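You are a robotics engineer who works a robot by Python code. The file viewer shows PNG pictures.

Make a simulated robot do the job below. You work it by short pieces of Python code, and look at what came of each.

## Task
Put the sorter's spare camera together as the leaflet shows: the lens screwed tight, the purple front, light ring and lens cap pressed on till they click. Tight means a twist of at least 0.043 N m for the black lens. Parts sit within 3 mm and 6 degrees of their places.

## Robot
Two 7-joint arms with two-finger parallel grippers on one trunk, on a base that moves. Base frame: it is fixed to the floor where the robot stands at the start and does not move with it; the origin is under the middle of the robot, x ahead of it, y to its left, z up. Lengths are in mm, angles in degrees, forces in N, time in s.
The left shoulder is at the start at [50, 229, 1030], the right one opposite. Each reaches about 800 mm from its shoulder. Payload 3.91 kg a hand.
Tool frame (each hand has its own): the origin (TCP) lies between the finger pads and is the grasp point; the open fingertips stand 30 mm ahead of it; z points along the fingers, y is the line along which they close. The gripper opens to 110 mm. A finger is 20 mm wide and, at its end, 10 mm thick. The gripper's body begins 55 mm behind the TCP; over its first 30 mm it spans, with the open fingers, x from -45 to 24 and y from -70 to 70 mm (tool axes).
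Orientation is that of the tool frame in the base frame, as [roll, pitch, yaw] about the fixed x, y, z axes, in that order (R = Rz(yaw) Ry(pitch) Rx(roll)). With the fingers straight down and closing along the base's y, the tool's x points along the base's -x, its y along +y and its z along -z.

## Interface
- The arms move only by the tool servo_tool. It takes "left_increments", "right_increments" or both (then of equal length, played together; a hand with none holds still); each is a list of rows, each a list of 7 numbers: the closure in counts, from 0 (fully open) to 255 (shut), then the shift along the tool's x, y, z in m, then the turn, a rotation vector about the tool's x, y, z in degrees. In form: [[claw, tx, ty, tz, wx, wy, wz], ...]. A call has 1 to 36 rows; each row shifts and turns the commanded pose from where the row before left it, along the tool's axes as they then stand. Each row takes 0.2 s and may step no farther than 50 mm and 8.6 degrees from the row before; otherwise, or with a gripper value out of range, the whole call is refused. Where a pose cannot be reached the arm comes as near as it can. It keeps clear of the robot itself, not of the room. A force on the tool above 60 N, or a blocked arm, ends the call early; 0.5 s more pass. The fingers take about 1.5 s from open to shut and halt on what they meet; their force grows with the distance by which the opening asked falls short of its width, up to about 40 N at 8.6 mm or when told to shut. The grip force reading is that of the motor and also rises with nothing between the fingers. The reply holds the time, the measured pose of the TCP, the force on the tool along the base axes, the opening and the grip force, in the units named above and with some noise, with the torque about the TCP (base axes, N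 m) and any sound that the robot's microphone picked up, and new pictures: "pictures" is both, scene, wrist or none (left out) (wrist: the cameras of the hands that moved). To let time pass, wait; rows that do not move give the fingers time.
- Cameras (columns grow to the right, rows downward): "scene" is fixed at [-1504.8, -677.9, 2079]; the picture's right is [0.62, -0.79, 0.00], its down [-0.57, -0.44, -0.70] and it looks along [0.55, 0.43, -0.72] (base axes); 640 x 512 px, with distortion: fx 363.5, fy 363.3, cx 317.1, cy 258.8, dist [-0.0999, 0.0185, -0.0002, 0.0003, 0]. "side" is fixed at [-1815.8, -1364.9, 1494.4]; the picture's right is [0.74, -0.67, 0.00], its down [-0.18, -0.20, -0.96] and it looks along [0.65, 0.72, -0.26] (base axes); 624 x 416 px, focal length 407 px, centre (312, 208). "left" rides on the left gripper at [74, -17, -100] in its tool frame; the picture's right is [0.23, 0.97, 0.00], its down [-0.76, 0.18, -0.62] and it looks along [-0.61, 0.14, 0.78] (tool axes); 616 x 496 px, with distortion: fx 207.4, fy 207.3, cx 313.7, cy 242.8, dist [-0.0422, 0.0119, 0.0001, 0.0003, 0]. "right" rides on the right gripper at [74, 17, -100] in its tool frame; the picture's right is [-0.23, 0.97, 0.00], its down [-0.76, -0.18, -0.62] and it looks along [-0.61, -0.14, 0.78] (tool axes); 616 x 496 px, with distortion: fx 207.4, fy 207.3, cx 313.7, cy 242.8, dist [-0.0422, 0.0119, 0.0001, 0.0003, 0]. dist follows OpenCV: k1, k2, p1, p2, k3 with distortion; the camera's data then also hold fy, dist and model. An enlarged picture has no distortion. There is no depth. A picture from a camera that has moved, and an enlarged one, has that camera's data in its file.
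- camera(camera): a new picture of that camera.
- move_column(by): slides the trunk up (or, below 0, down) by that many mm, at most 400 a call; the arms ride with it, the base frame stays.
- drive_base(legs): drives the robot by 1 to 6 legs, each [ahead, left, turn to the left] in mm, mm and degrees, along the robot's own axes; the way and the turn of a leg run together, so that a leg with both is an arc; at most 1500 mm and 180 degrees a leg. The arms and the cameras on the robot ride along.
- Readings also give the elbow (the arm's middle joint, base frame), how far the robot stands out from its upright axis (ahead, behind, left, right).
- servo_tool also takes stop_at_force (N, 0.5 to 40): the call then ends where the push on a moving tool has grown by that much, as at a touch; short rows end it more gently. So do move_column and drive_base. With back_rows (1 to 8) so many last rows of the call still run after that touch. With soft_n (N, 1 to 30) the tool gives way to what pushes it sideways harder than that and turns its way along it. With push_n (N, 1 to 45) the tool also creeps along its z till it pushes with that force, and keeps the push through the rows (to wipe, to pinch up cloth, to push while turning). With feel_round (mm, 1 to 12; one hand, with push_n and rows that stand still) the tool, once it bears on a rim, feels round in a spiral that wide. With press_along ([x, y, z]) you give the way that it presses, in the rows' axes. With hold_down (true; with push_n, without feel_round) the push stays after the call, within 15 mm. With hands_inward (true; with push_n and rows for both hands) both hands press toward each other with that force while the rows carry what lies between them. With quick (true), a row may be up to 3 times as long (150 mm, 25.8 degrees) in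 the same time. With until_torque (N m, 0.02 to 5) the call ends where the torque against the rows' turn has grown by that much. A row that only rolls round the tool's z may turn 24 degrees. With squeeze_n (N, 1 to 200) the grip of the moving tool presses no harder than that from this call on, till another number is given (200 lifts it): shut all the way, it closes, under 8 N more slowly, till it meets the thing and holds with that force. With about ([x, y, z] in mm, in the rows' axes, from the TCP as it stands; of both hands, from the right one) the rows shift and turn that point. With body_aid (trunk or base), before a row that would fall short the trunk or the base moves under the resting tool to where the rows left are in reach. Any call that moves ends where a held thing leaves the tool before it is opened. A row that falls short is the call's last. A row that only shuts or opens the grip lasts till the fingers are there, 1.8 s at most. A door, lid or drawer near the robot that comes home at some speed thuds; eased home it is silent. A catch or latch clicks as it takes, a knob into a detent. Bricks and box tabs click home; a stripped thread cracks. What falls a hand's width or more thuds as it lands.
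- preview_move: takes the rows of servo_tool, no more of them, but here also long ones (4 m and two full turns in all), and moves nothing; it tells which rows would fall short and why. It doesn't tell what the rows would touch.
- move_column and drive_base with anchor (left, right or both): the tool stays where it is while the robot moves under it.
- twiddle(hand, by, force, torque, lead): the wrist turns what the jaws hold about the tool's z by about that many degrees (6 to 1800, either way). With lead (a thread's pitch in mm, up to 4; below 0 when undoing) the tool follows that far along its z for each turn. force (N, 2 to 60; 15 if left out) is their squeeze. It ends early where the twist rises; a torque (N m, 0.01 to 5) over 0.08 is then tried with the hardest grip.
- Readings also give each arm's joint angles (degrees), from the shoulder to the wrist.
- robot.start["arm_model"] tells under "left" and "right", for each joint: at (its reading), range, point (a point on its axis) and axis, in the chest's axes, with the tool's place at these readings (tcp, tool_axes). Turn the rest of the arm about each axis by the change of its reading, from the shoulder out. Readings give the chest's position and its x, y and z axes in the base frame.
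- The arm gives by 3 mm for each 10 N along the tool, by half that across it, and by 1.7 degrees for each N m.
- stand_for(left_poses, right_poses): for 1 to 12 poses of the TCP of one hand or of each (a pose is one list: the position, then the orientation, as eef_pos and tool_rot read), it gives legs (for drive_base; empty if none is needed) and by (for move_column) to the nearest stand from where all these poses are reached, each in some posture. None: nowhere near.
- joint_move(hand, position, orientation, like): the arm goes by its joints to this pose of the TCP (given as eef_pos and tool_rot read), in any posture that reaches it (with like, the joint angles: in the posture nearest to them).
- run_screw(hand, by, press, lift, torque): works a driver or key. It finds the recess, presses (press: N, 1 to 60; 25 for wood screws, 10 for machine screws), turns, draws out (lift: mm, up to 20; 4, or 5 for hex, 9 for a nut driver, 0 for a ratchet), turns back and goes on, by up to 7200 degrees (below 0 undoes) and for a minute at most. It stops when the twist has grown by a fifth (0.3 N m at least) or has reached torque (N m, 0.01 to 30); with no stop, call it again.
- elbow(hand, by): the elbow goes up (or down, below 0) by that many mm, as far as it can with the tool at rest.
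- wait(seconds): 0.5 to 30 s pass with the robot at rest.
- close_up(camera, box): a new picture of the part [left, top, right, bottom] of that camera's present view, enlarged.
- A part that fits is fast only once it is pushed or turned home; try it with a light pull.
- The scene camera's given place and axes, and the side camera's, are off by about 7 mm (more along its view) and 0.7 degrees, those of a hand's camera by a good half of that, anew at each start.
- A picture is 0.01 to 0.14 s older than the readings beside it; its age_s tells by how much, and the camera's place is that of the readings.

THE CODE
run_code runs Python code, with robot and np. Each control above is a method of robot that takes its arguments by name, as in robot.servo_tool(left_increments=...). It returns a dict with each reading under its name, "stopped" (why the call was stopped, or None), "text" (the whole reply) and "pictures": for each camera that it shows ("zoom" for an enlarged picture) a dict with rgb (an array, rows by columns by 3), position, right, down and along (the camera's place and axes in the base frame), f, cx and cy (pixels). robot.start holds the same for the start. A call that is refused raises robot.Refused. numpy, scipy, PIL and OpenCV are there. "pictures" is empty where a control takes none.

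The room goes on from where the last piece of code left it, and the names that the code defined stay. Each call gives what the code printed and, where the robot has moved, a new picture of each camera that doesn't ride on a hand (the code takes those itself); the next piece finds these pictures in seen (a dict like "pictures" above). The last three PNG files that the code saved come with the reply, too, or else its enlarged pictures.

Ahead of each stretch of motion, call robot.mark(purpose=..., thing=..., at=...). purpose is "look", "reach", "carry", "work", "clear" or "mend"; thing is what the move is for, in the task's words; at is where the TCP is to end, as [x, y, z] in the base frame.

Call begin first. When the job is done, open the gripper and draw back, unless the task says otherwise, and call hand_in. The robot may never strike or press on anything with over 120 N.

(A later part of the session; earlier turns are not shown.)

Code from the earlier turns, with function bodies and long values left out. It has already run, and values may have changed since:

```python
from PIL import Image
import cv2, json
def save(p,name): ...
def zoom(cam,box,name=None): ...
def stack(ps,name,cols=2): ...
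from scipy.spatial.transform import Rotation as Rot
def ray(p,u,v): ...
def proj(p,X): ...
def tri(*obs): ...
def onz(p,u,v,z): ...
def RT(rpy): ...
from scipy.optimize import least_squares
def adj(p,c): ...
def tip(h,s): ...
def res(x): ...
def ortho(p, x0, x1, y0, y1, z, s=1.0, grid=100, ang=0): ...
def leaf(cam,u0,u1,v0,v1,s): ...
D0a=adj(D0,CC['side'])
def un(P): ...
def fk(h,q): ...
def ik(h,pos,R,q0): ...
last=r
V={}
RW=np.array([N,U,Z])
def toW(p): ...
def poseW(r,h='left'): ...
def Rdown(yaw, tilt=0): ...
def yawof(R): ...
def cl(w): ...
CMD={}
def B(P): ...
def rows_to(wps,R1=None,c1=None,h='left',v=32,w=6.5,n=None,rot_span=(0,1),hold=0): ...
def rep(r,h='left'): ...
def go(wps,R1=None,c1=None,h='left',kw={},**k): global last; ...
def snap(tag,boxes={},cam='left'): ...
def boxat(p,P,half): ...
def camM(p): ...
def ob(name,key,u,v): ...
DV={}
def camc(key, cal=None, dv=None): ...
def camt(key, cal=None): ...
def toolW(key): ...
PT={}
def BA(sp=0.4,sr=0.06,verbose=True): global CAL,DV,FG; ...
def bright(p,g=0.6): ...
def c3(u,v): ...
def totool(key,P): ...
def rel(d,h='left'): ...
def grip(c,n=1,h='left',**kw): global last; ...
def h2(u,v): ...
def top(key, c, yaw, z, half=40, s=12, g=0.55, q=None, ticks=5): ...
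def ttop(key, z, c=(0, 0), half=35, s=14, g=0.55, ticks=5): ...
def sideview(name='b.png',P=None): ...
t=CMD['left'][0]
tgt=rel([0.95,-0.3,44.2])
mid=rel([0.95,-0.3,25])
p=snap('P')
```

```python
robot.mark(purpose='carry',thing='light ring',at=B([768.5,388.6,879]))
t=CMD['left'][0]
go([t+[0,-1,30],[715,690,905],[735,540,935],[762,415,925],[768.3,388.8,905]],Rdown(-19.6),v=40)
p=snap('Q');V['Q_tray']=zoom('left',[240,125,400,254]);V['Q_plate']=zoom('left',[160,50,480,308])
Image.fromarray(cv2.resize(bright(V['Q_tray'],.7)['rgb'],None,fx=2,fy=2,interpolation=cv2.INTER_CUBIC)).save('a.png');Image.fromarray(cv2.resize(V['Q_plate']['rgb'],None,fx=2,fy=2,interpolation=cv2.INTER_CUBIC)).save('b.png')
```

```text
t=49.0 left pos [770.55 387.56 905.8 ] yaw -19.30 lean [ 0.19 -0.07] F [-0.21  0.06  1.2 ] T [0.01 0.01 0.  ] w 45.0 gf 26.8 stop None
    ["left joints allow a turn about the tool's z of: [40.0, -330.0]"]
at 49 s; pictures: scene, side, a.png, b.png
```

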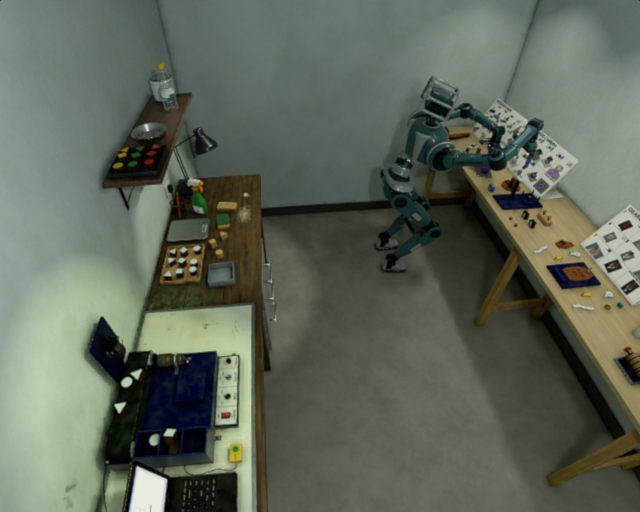

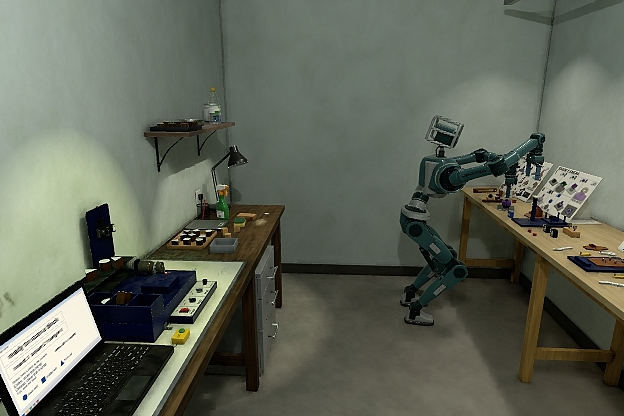

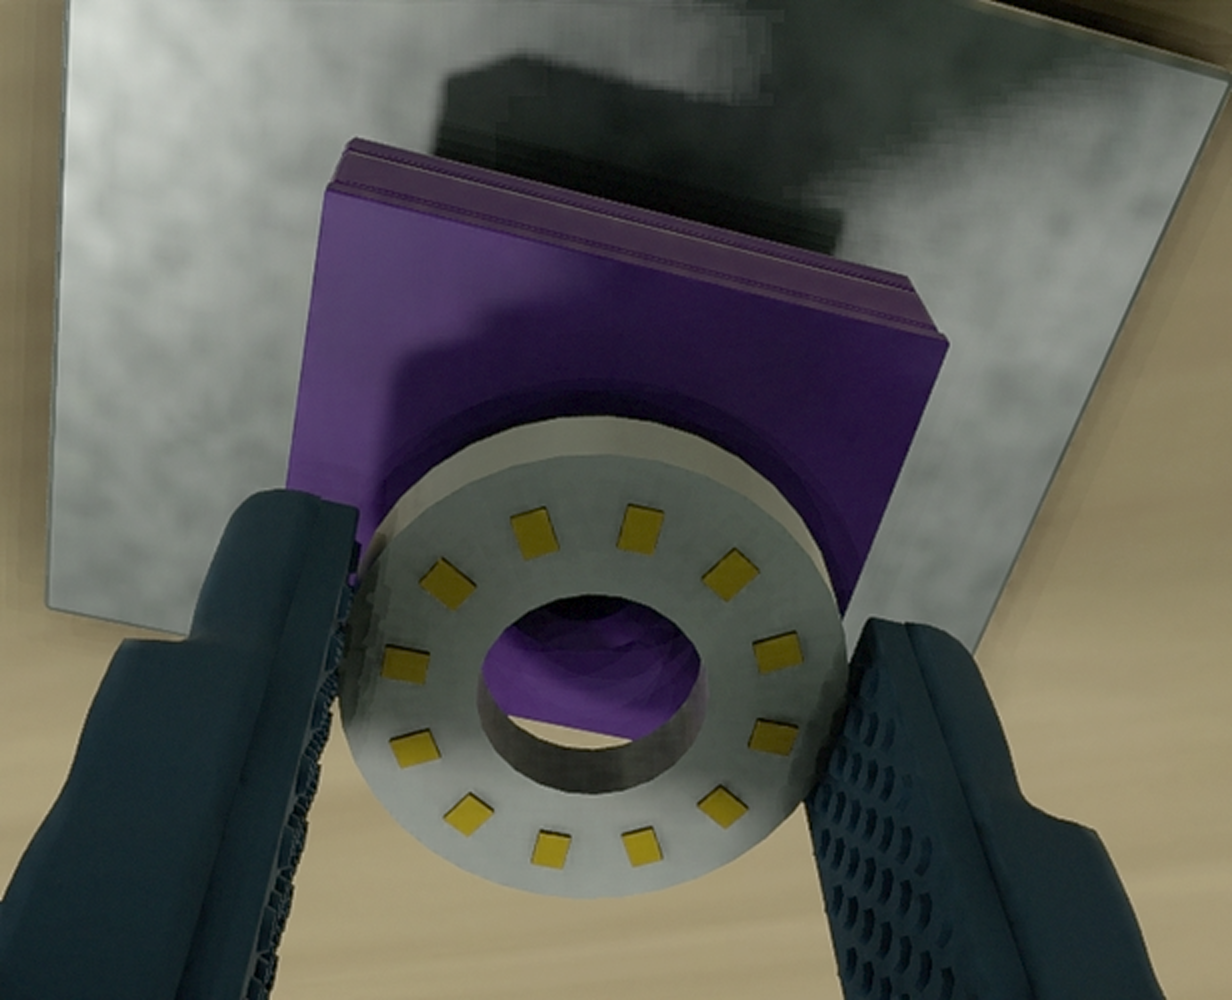

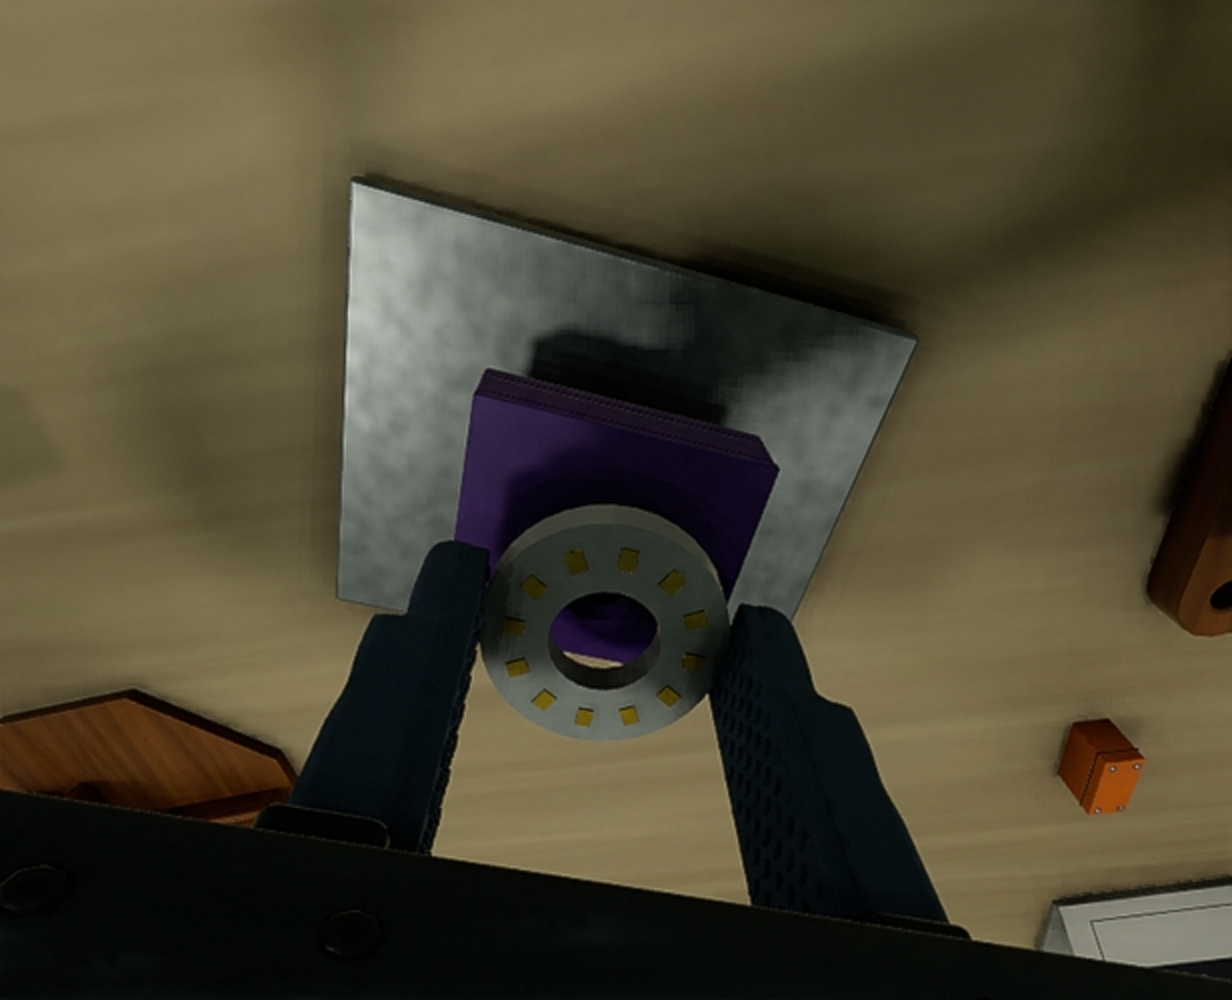

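```python
def edge_depth(key,a,b,L):
    q=camt(key);z=50.
    for _ in range(3):
        A_=onz(q,*a,z);B_=onz(q,*b,z);z=q['position'][2]+(z-q['position'][2])*L/np.linalg.norm(A_-B_)
    A_=onz(q,*a,z);B_=onz(q,*b,z);e=(B_-A_)/np.linalg.norm(B_-A_);return A_,B_,e
A_,B_,e=edge_depth('Q_tray',h2(327,190),h2(949,345),61.9);cq=(A_+B_)/2-25.7*np.array([e[1],-e[0],0]);print(A_,B_,cq,np.degrees(np.arctan2(e[0],e[1])))
def leds(key,z):
    q=camt(key);im=V[key]['rgb'].astype(int);m=((im[...,0]-im[...,2]>0.55*im[...,0])&(im[...,1]>0.7*im[...,0])&(im[...,0]>25)).astype(np.uint8)
    n,lab,stt,cen=cv2.connectedComponentsWithStats(m);P=[]
    for i in range(1,n):
        if 150<stt[i,4]<1200:
            X=onz(q,*cen[i],z)
            if 13<np.hypot(X[0],X[1])<21:P.append(X[:2])
    P=np.array(P);s=least_squares(lambda x:np.linalg.norm(P-x[:2],axis=1)-x[2],[0,0,17],loss='soft_l1',f_scale=.1);return len(P),s.x
print(leds('Q_tray',23.3),leds('P_ring',23.3),leds('O_ring',66.9))
for n,a in [('pl_nl',(352,181)),('pl_nr',(917,342)),('pl_fl',(337,598)),('o1',(1098,810)),('o3',(1122,808)),('o2',(1138,767))]: ob(n,'Q_plate',*h2(*a))
ob('q_nl','Q_tray',*h2(327,190));ob('q_nr','Q_tray',*h2(949,345))
BA(sp=0.9,verbose=False)
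for n in['q_nl','q_nr']:print(n,PT[n],totool('Q_tray',PT[n]))
print(np.mean([totool('Q_tray',PT[n]) for n in['pl_fr','pl_fl','pl_nl','pl_nr']],axis=0),np.mean([totool('Q_tray',PT[n]) for n in['tr_fr','tr_fl','tr_nl','tr_nr']],axis=0))
Image.fromarray(np.hstack([ttop('Q_tray',cq[2],half=42,s=10),ttop('Q_tray',24.1,half=42,s=10)])).save('a.png')
```

```text
[ 27.55 -32.02  57.48] [27.12 29.88 57.48] [ 1.64 -1.25 57.48] -0.4013338792277522
(12, array([-0.64, -0.19, 17.  ])) (12, array([-0.57, -0.19, 17.02])) (12, array([ 1.12, -0.28, 16.96]))
CAL [-3.61 -1.37  1.   -0.   -0.19  0.11] sd [0.71 0.4  1.15 0.13 0.18 0.1 ] FG [ 9.82  1.07 29.95] fres [-0.   0.2 -0.2 -0.7 -0.2 -0.3 -0.3  0.4  0.2 -0.4 -0.   0.2  0.3  0.5]
q_nl [733.74 368.74 851.27] [ 28.61 -31.63  53.19]
q_nr [754.55 425.81 849.58] [27.77 29.1  55.18]
[ 2.12 -1.65 98.51] [ 1.57 -1.64 72.4 ]
at 49 s; pictures: a.png
```

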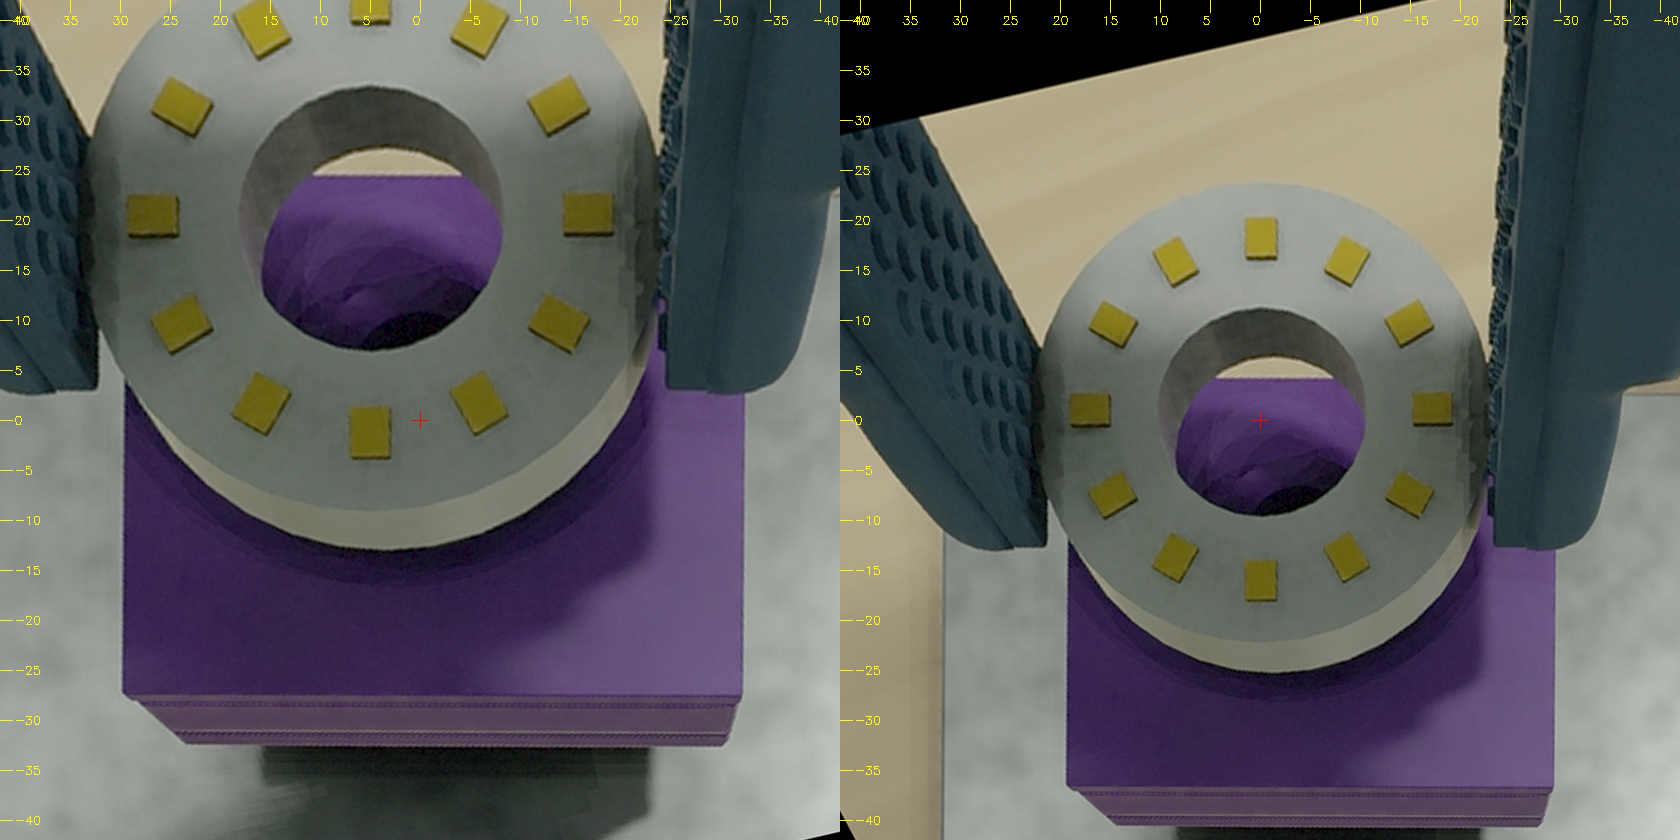

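```python
go([rel([2.3,-1.1,6]),rel([2.3,-1.1,11])],Rdown(yawof(CMD['left'][1])-0.4),n=3)
go([rel([0,0,18])],n=12,kw=dict(stop_at_force=5))
p=snap('R');V['R_tray']=zoom('left',[240,125,400,254])
Image.fromarray(cv2.resize(bright(V['R_tray'],.7)['rgb'],None,fx=2,fy=2,interpolation=cv2.INTER_CUBIC)).save('a.png');sideview();
```

```text
t=49.9 left pos [767.61 388.96 895.2 ] yaw -19.70 lean [ 0.28 -0.1 ] F [-0.65  0.33  0.2 ] T [-0.    0.03  0.02] w 45.0 gf 27.1 stop None
    ["left joints allow a turn about the tool's z of: [40.0, -330.0]"]
t=52.4 left pos [767.7  388.18 881.8 ] yaw -19.70 lean [ 0.25 -0.2 ] F [ 0.79 -0.47 -2.8 ] T [-0.06 -0.    0.01] w 45.0 gf 26.4 stop stopped in row 10 (left hand): the force on the tool changed by as much as was asked; the commanded pose now lies on the row's line, as far along as the tool got
    ["left joints allow a turn about the tool's z of: [40.0, -320.0]", 'heard: snap', "stopped in row 10 (left hand): the force on the tool changed by as much as was asked; the commanded pose now lies on the row's line, as far along as the tool got"]
at 52 s; pictures: scene, side, a.png, b.png
```

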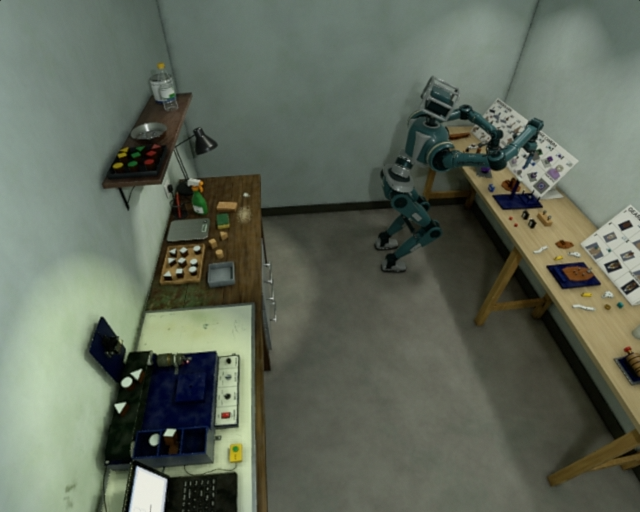

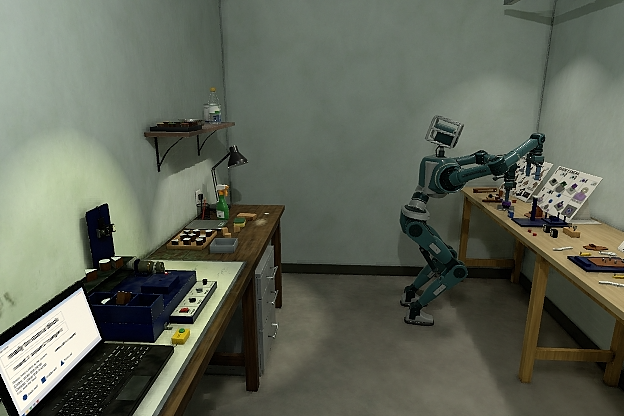

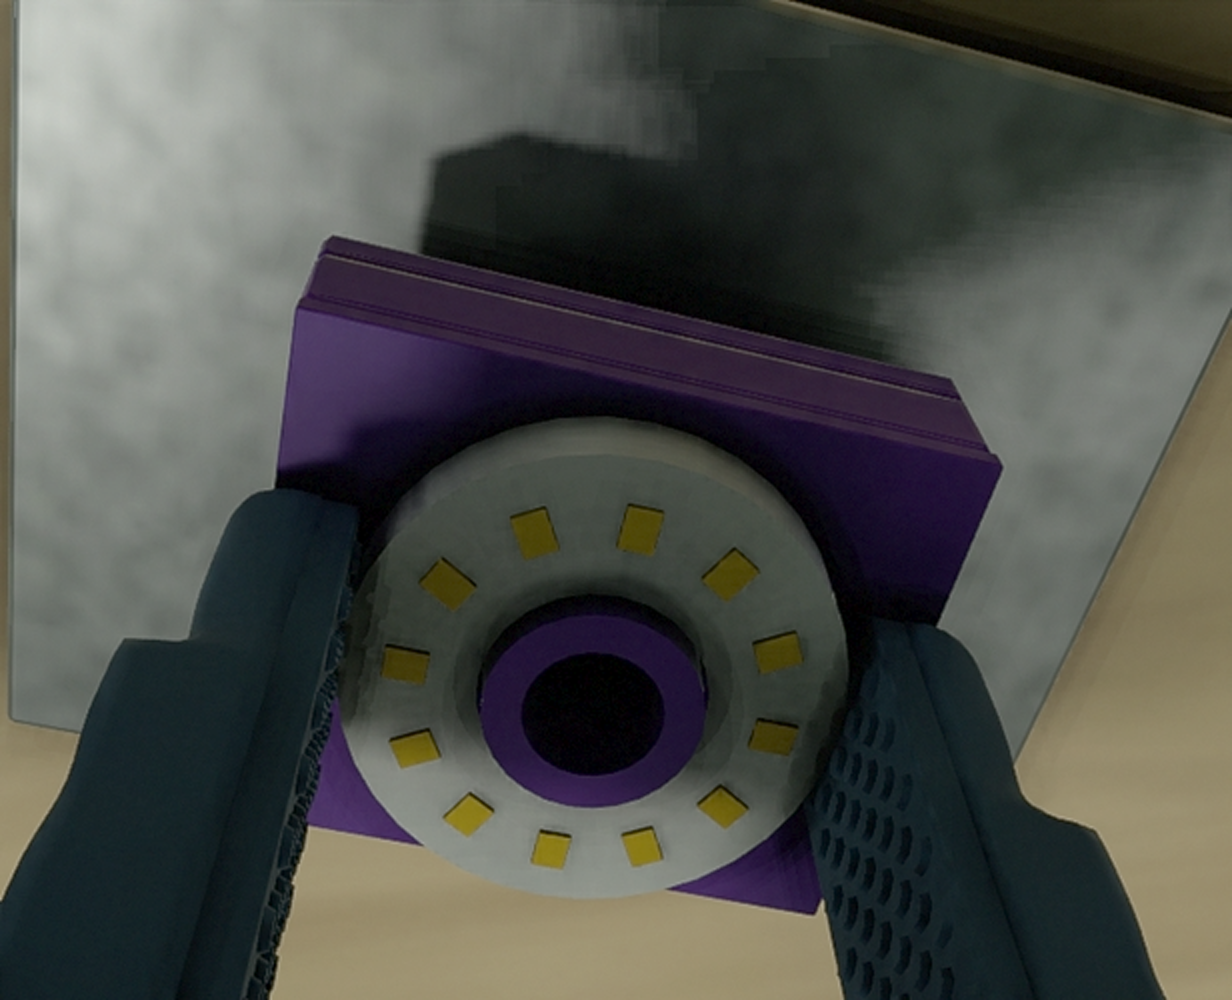

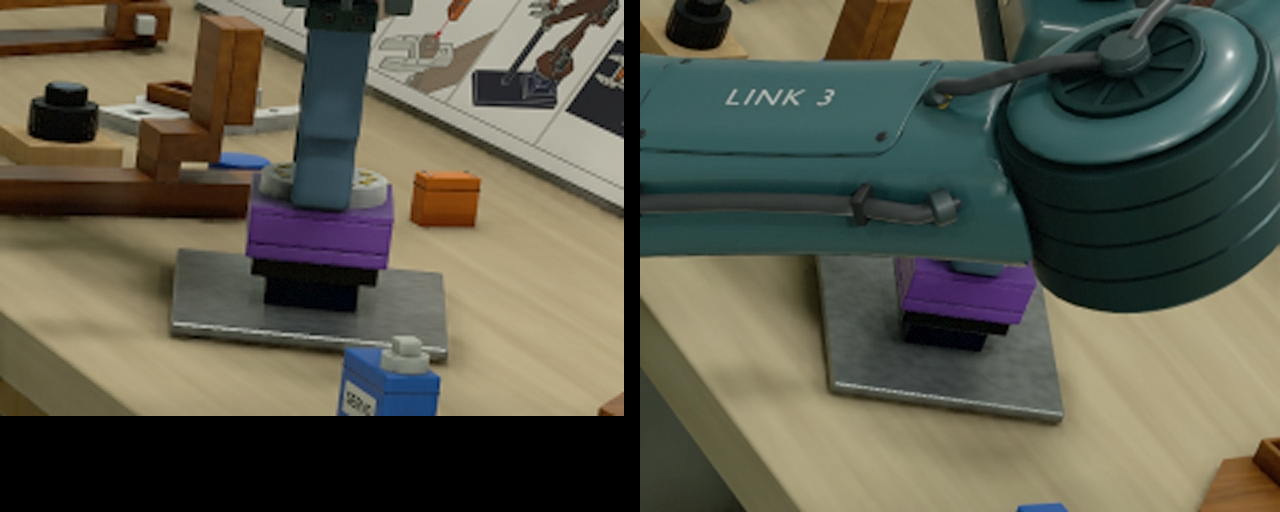

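```python
A_,B_,e=edge_depth('R_tray',h2(297,309),h2(1002,468),61.9);print(A_,B_)
robot.mark(purpose='work',thing='light ring',at=B([767.7,388.2,881.5]))
r=go([rel([0,0,6.0])],n=3,hold=2);print(r.get('left_mean force'))
r=go([rel([0,0,-6.2])],n=3,hold=3);print(r.get('left_mean force'))
Image.fromarray(np.hstack([top('B_lens',PT['lens'][:2],0,PT['lens'][2],half=30,s=12),top('B_lens',PT['lens'][:2],0,828,half=30,s=12)])).save('a.png')
print(PT['lens'],PT['wb1'],PT['wb2'],PT['cap'])
u,v=proj(D0a,RW.T@PT['lens'])[0];a=zoom('side',[int(u-8),int(v-4),int(u+8),int(v+7)]);Image.fromarray(bright(a,.6)['rgb']).save('b.png');print({k:v for k,v in a.items() if k!='rgb'})
```

```text
[ 24.52 -31.13  33.05] [24.82 30.77 33.05]
t=53.5 left pos [767.49 388.25 881.8 ] yaw -19.70 lean [ 0.22 -0.29] F [1.26 0.32 9.5 ] T [ 0.04 -0.01 -0.01] w 45.0 gf 26.8 stop None
    ["left joints allow a turn about the tool's z of: [40.0, -320.0]"]
[2.02, -0.54, 9.75]
t=54.8 left pos [767.56 388.18 881.8 ] yaw -19.70 lean [ 0.25 -0.2 ] F [ 2.43 -0.77  0.3 ] T [-0.01 -0.06  0.01] w 45.0 gf 27.5 stop None
    ["left joints allow a turn about the tool's z of: [40.0, -320.0]"]
[1.35, -2.0, -0.27]
[752.6  642.86 834.37] [732.54 662.19 811.02] [771.91 664.11 809.93] [817.12 610.26 811.54]
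{'position': array([-1815.8, -1364.9,  1494.4]), 'right': array([ 0.74, -0.67,  0.  ]), 'down': array([-0.18, -0.2 , -0.96]), 'along': array([ 0.65,  0.72, -0.26]), 'f': 6507.5, 'cx': -2536.0, 'cy': 408.0, 'age_s': 0.095}
at 55 s; pictures: scene, side, a.png, b.png
```

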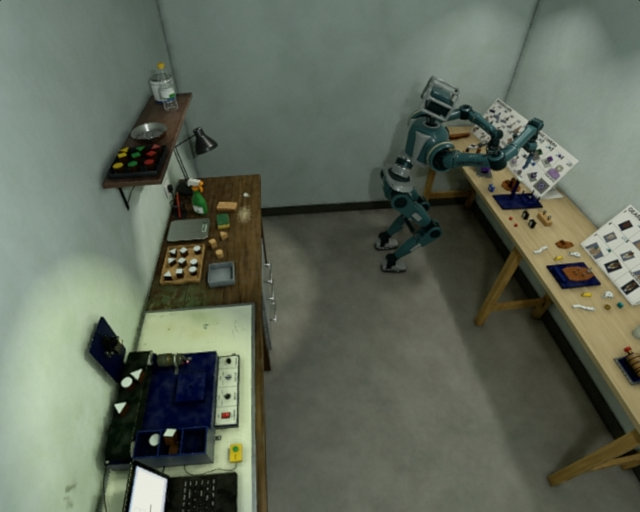

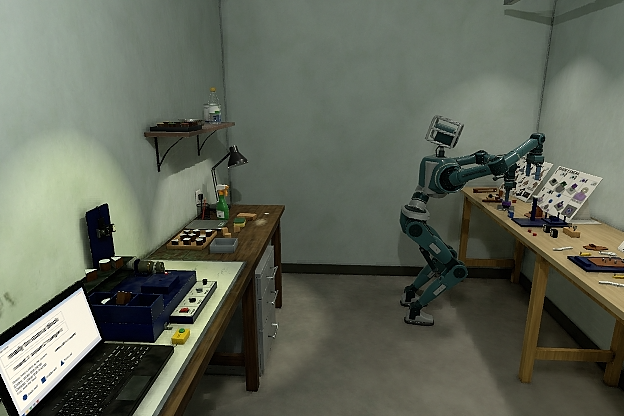

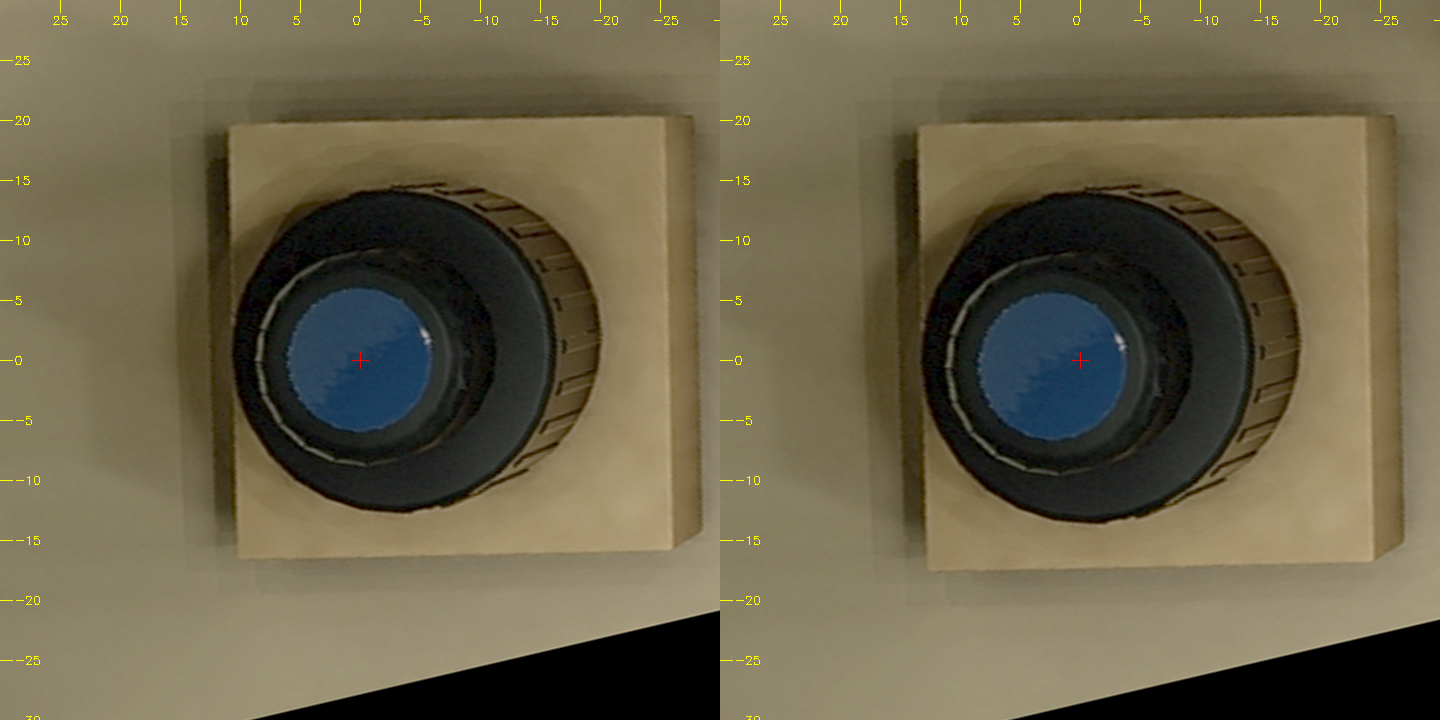

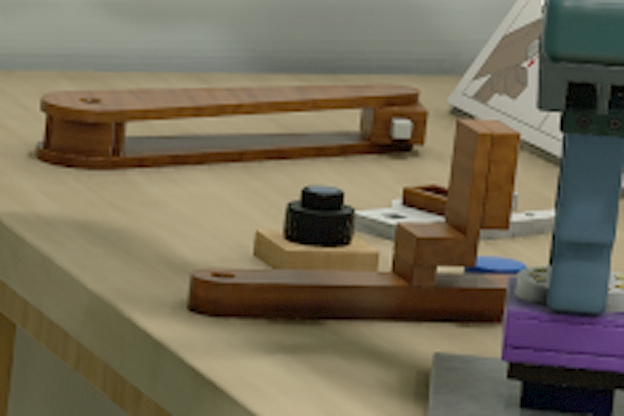

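```python
r=go([rel([0,0,-1.3])],n=1,hold=3);print(r.get('left_mean force'))
if r['left_mean force'][2]<-1.5 and abs(poseW(r)[0][2]-881.8)<0.5:
    robot.mark(purpose='clear',thing='light ring',at=B([767,395,925]))
    go([rel([0,0,1.0])],c1=cl(58),n=2,hold=2)
    t=CMD['left'][0]
    robot.mark(purpose='reach',thing='black lens',at=B([752.6,642.9,843.5]))
    go([t+[0,0,25],[762,450,945],[754,590,945],[752.6,642.9,900]],Rdown(110),cl(46),v=40,w=7,rot_span=(0.08,0.95))
    print(last['left_joint angles'],RW@np.array(last['left_elbow']))
    p=snap('S');save(p,'a.png');V['S_lens']=zoom('left',boxat(p,[752.6,642.9,825],52))
    Image.fromarray(cv2.resize(bright(V['S_lens'],.6)['rgb'],None,fx=2,fy=2,interpolation=cv2.INTER_CUBIC)).save('b.png')
```

```text
t=55.7 left pos [767.7  388.18 881.9 ] yaw -19.70 lean [ 0.28 -0.1 ] F [-0.18 -0.93 -5.3 ] T [-0.01 -0.   -0.01] w 45.0 gf 26.7 stop None
    ["left joints allow a turn about the tool's z of: [40.0, -320.0]"]
[0.0, -0.22, -4.96]
t=57.3 left pos [766.15 387.99 881.9 ] yaw -19.70 lean [ 0.25 -0.2 ] F [-0.38  0.91  0.3 ] T [ 0.02 -0.02 -0.01] w 57.8 gf 0.1 stop None
    ["left joints allow a turn about the tool's z of: [40.0, -320.0]"]
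t=63.3 left pos [753.85 644.27 899.7 ] yaw 109.80 lean [-0.2   0.25] F [-0.62 -0.66 -0.5 ] T [-0.01 -0.01 -0.01] w 46.2 gf 0.2 stop None
    ["left joints allow a turn about the tool's z of: [160.0, -200.0]"]
[115.9, 48.6, -111.3, 107.0, -73.9, 84.0, -15.6] [ 569.03  875.04 1114.1 ]
at 63 s; pictures: scene, side, a.png, b.png
```

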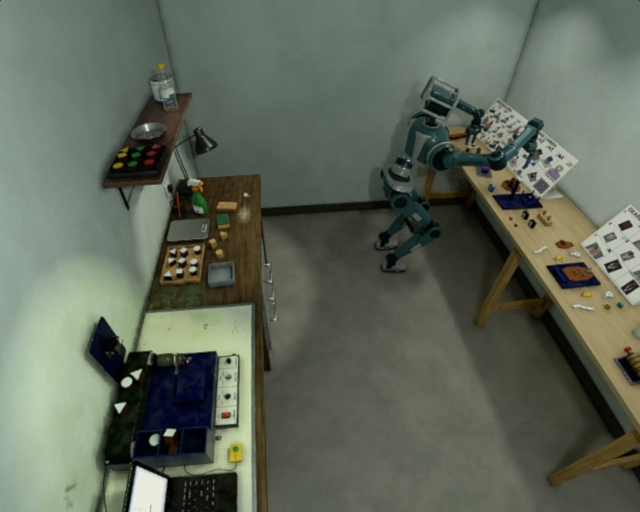

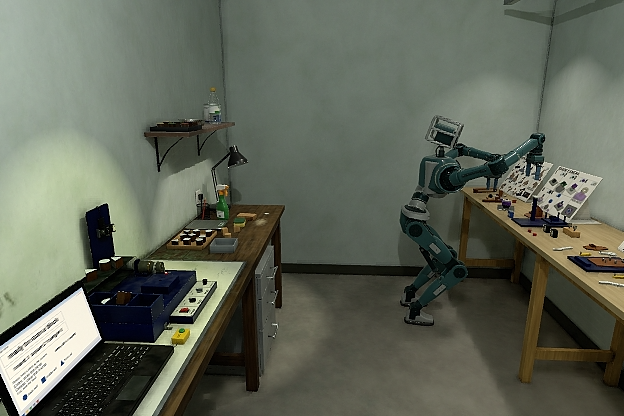

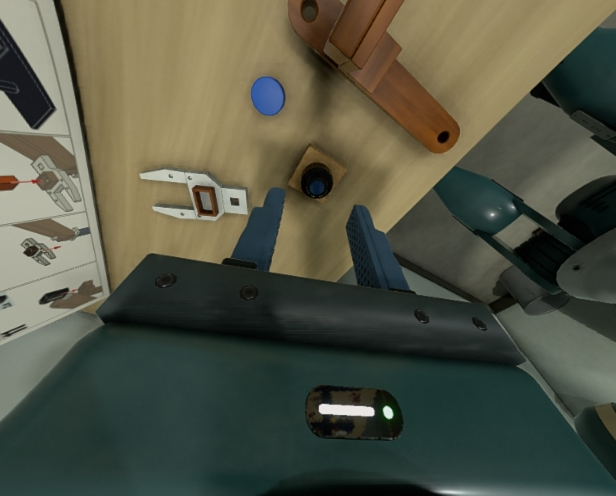

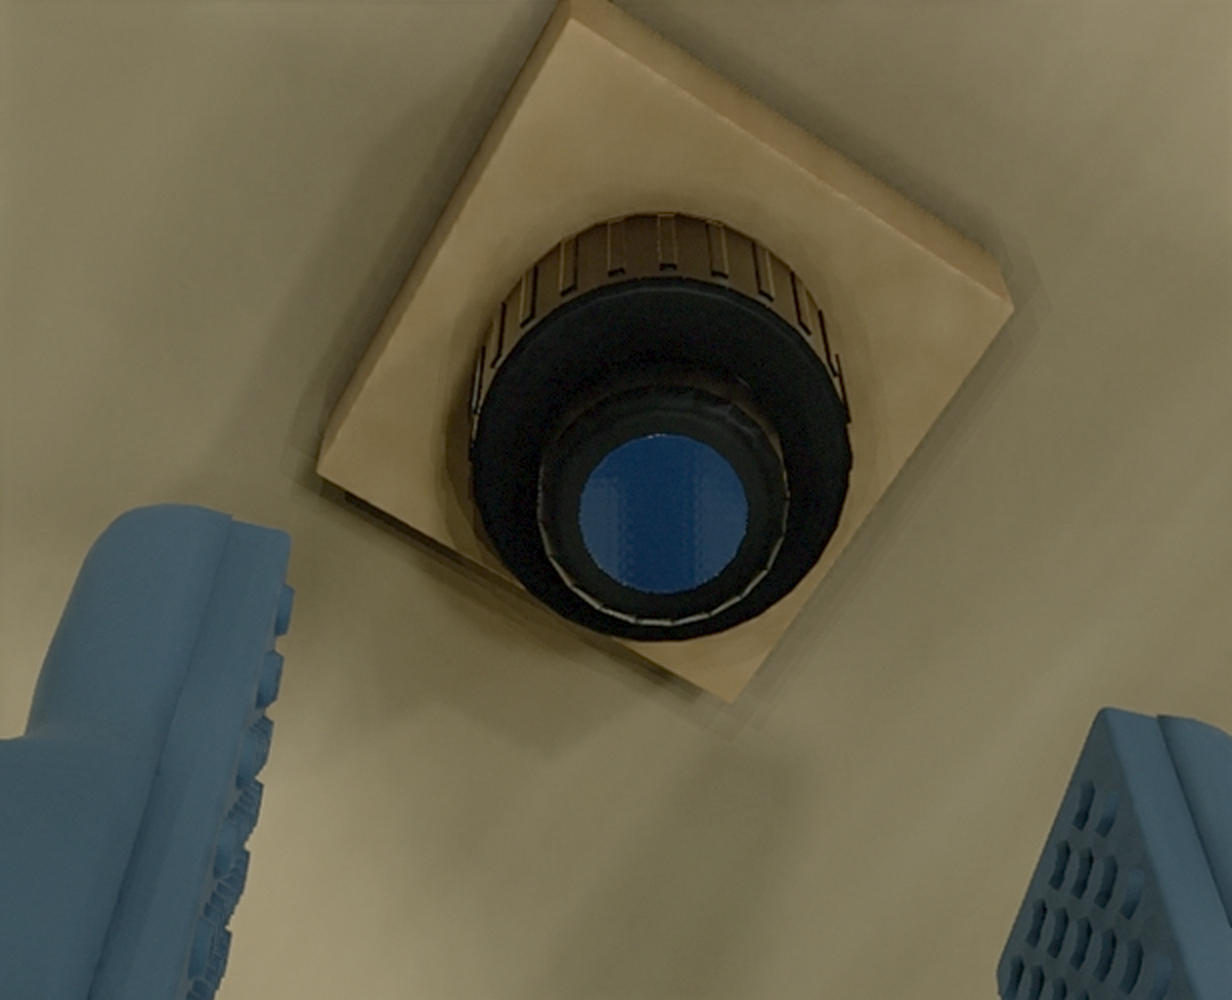

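```python
V['S_cap']=zoom('left',[215,55,320,140]);V['S_wh']=zoom('left',[170,150,275,235]);stack([V['S_cap'],V['S_wh']],'a.png')
ob('lens','S_lens',*h2(664,514));ob('wb1','S_lens',*h2(733,703));ob('wb2','S_lens',*h2(317,472))
ob('wb3','S_lens',*h2(1014,309));ob('wb3','E_lens',810-616,121);ob('wb3','O_lens',823-616,126);ob('wb3','B_lens',310,37)
ob('wb4','S_lens',*h2(572,20));ob('wb4','E_lens',686-616,432);ob('wb4','C_cap',314,62);ob('wb1','O_lens',1032-616,115)
BA(sp=0.9,verbose=False)
for n in['lens','wb1','wb2','wb3','wb4']:print(n,PT[n],totool('S_lens',PT[n]))
print(DV['S'],poseW(last)[0]-toolW('S_full')[0])
zl=totool('S_lens',PT['lens'])[2]
Image.fromarray(np.hstack([ttop('S_lens',zl,half=25,s=14),ttop('S_lens',zl+8.5,half=25,s=14)])).save('b.png')
```

```text
CAL [-3.7  -1.19  0.81  0.06 -0.12  0.14] sd [0.59 0.37 0.99 0.12 0.14 0.1 ] FG [ 9.82  1.1  29.95] fres [ 0.   0.2 -0.1 -0.7 -0.2 -0.3 -0.2  0.4  0.2 -0.4  0.   0.2  0.2  0.5]
lens [752.58 642.84 834.22] [ 1.02  0.03 64.46]
wb1 [732.5  662.1  811.06] [-23.89  12.29  87.7 ]
wb2 [771.86 663.6  810.47] [-11.95 -25.25  88.11]
wb3 [733.31 622.7  810.93] [13.45 24.89 87.84]
wb4 [772.87 623.71 810.81] [ 25.92 -12.67  87.79]
[ 0.04  0.11  0.14  0.   -0.01  0.02] [1.34 0.52 1.16]
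at 63 s; pictures: a.png, b.png
```

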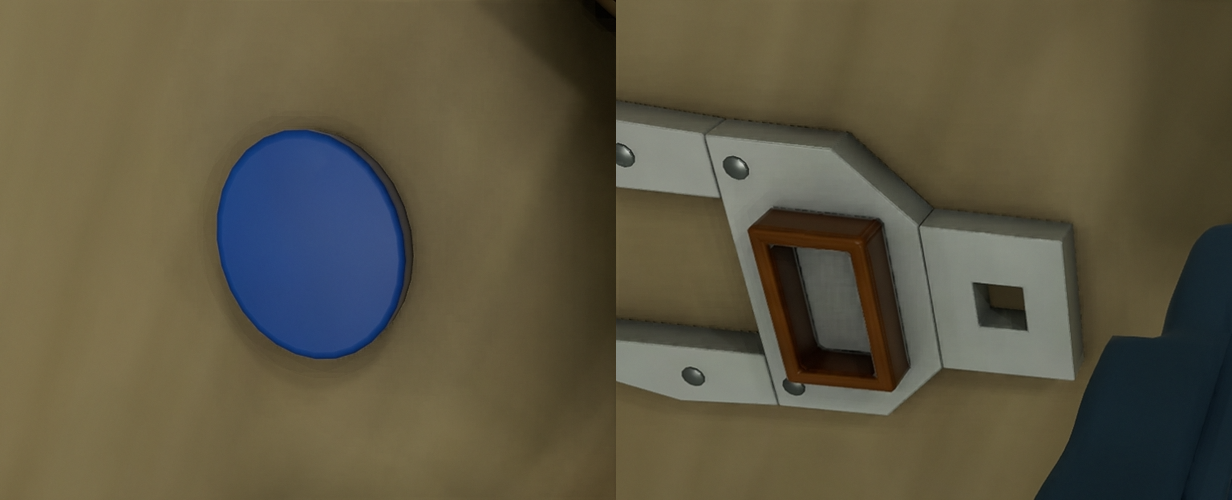

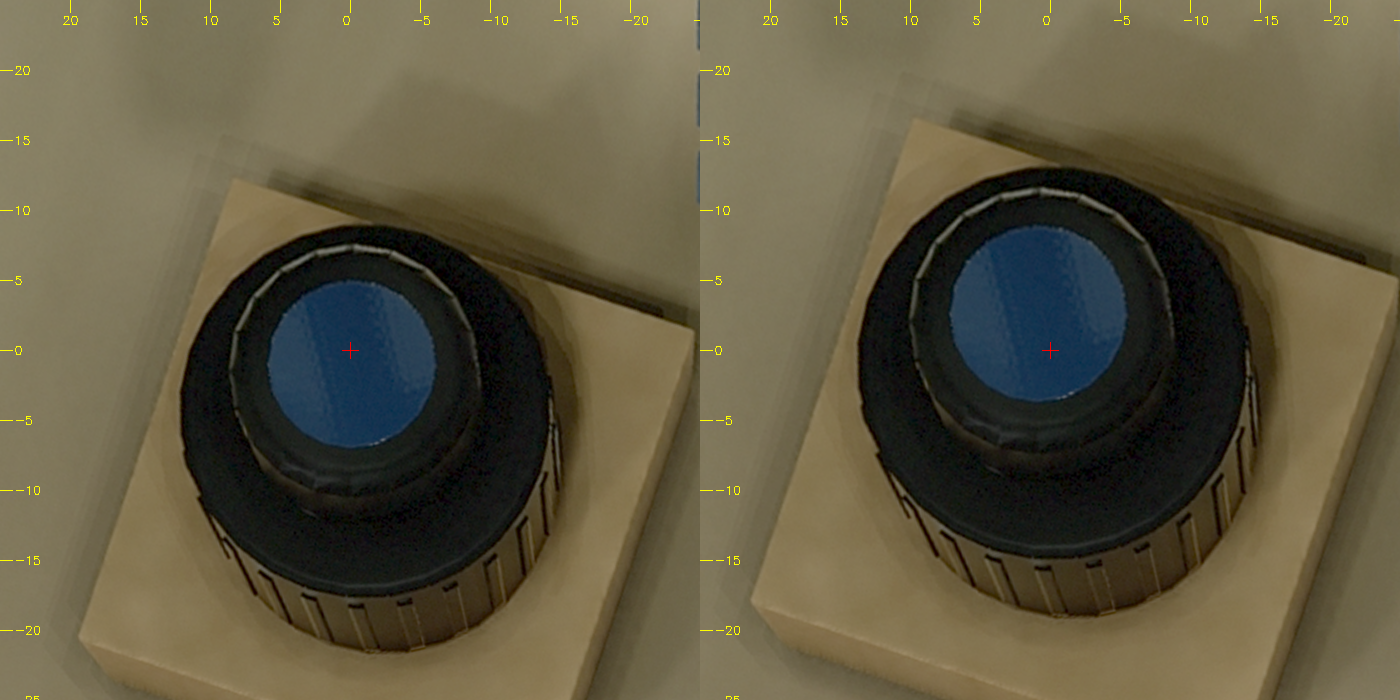

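```python
ob('cap','S_cap',312,243);ob('wh1','S_wh',1074-616,379)
go([rel([1.0,0,30]),rel([1.0,0,55])],c1=cl(40),v=16)
grip(255,1,squeeze_n=10)
p=snap('T');V['T_lens']=zoom('left',[265,160,375,249])
Image.fromarray(cv2.resize(bright(V['T_lens'],.6)['rgb'],None,fx=2,fy=2,interpolation=cv2.INTER_CUBIC)).save('a.png')
Image.fromarray(np.hstack([ttop('T_lens',9.5,half=25,s=14),ttop('T_lens',18,half=25,s=14)])).save('b.png')
```

```text
t=64.7 left pos [754.11 642.65 844.5 ] yaw 109.70 lean [-0.13  0.38] F [ 0.22 -0.35  0.1 ] T [-0.02 -0.02 -0.01] w 40.0 gf 0.0 stop None
    ["left joints allow a turn about the tool's z of: [160.0, -190.0]"]
t=66.0 left pos [753.55 642.63 844.4 ] yaw 109.90 lean [-0.2   0.25] F [ 0.43 -0.27  0.1 ] T [ 0.   -0.01  0.  ] w 27.3 gf 9.7 stop None
    ["left joints allow a turn about the tool's z of: [160.0, -190.0]"]
at 66 s; pictures: scene, side, a.png, b.png
```

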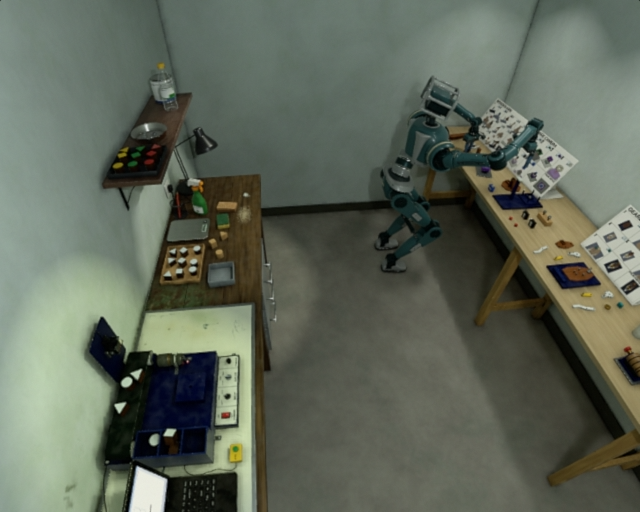

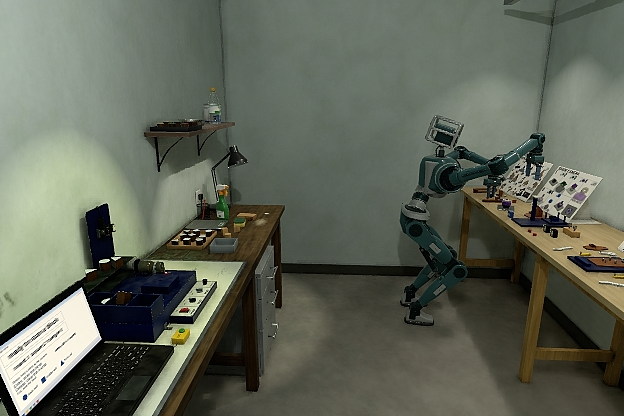

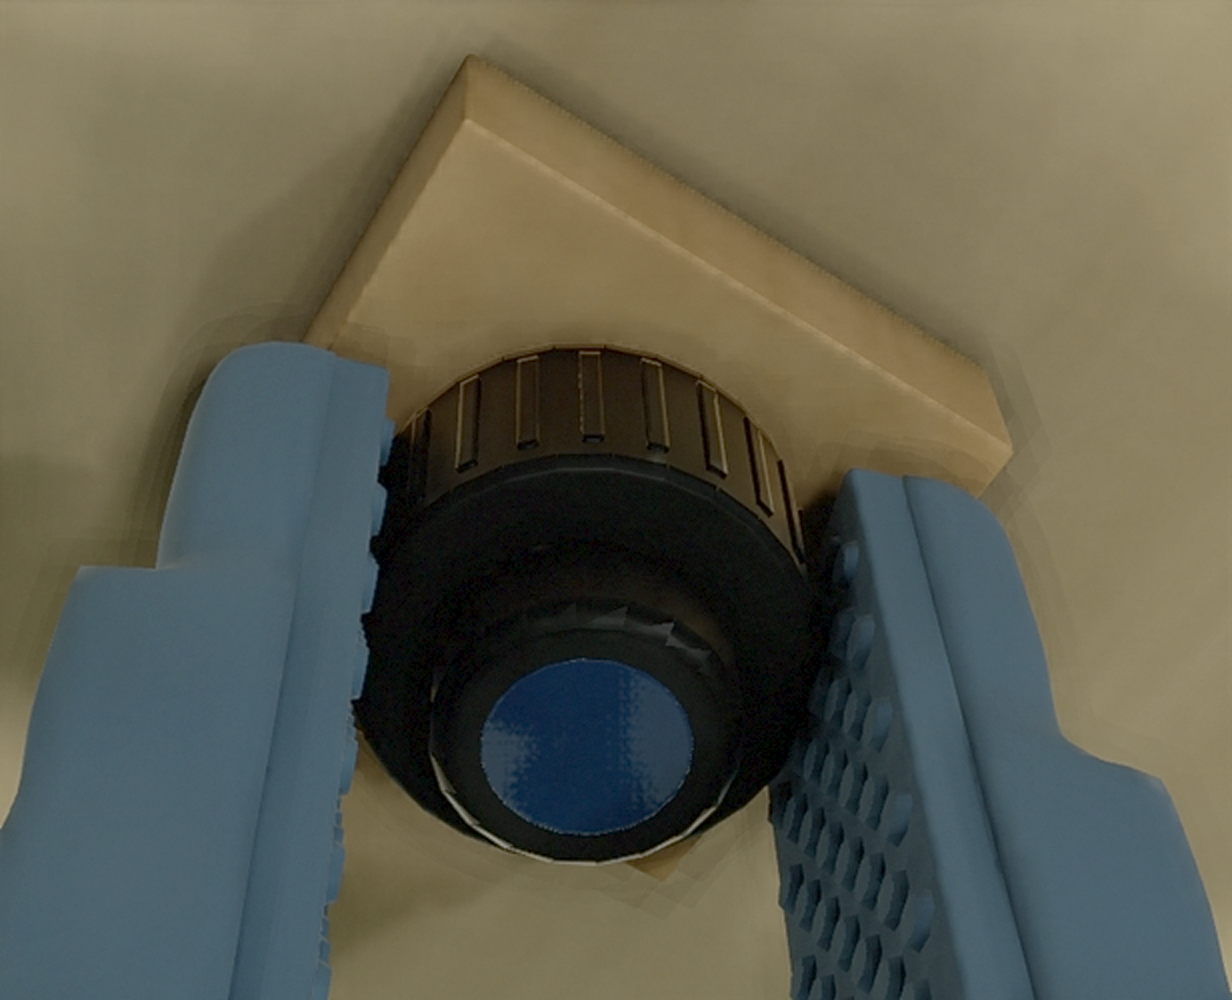

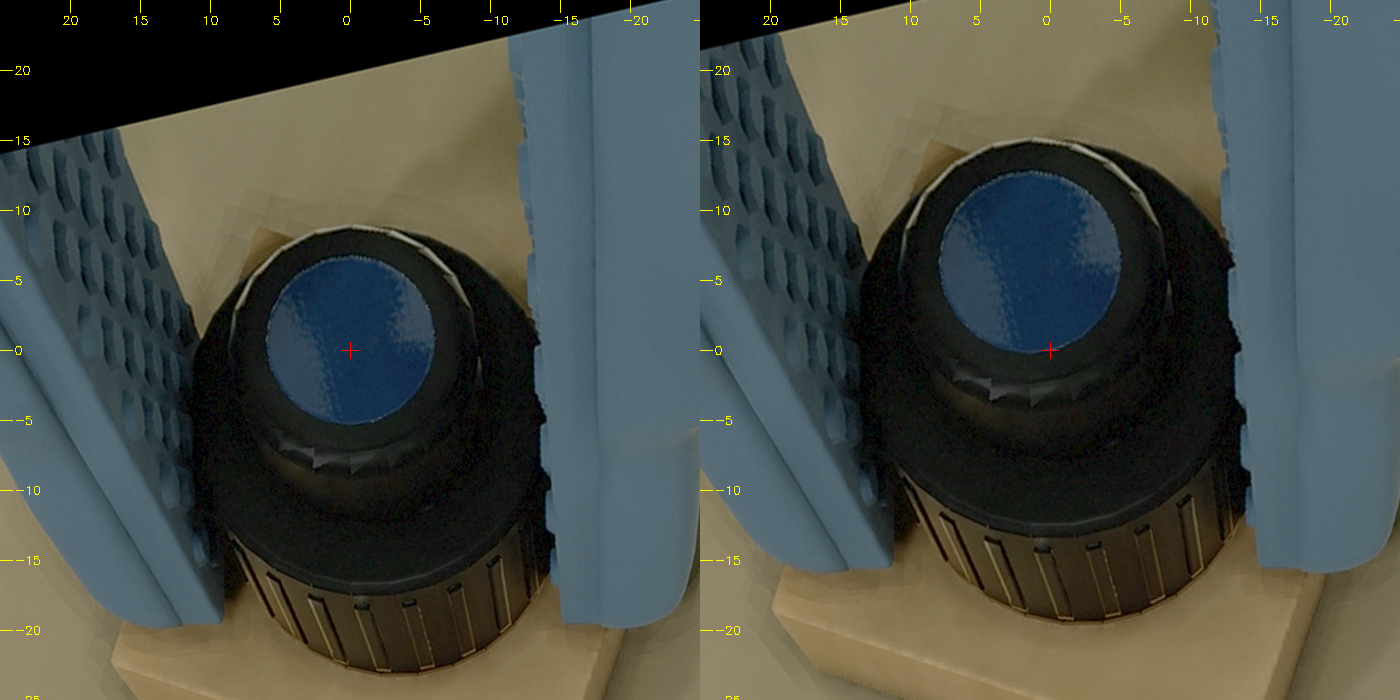

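```python
robot.mark(purpose='carry',thing='black lens',at=B([769,388.4,900]))
t=CMD['left'][0]
go([t+[0,0,20],t+[0,0,42],[752,600,935],[757,500,948],[767,405,935],[768.6,387.8,917]],Rdown(250.3),v=36,w=7.2,rot_span=(0.13,0.97))
print(last['left_joint angles'],RW@np.array(last['left_elbow']))
p=snap('U');V['U_tray']=zoom('left',[240,110,400,239]);V['U_plate']=zoom('left',[160,20,480,278])
Image.fromarray(cv2.resize(bright(V['U_tray'],.7)['rgb'],None,fx=2,fy=2,interpolation=cv2.INTER_CUBIC)).save('a.png');Image.fromarray(cv2.resize(V['U_plate']['rgb'],None,fx=2,fy=2,interpolation=cv2.INTER_CUBIC)).save('b.png')
sideview('c.png',RW.T@np.array([769,388.4,865.]));
```

```text
t=72.6 left pos [769.09 388.93 917.  ] yaw -109.70 lean [0.01 0.32] F [-0.58  0.41 -0.3 ] T [0. 0. 0.] w 27.3 gf 10.8 stop None
    ["left joints allow a turn about the tool's z of: [310.0, -60.0]"]
[123.5, 0.5, -120.2, 80.1, -49.3, 71.7, 133.9] [ 631.93  640.65 1191.2 ]
at 73 s; pictures: scene, side, a.png, b.png, c.png
```

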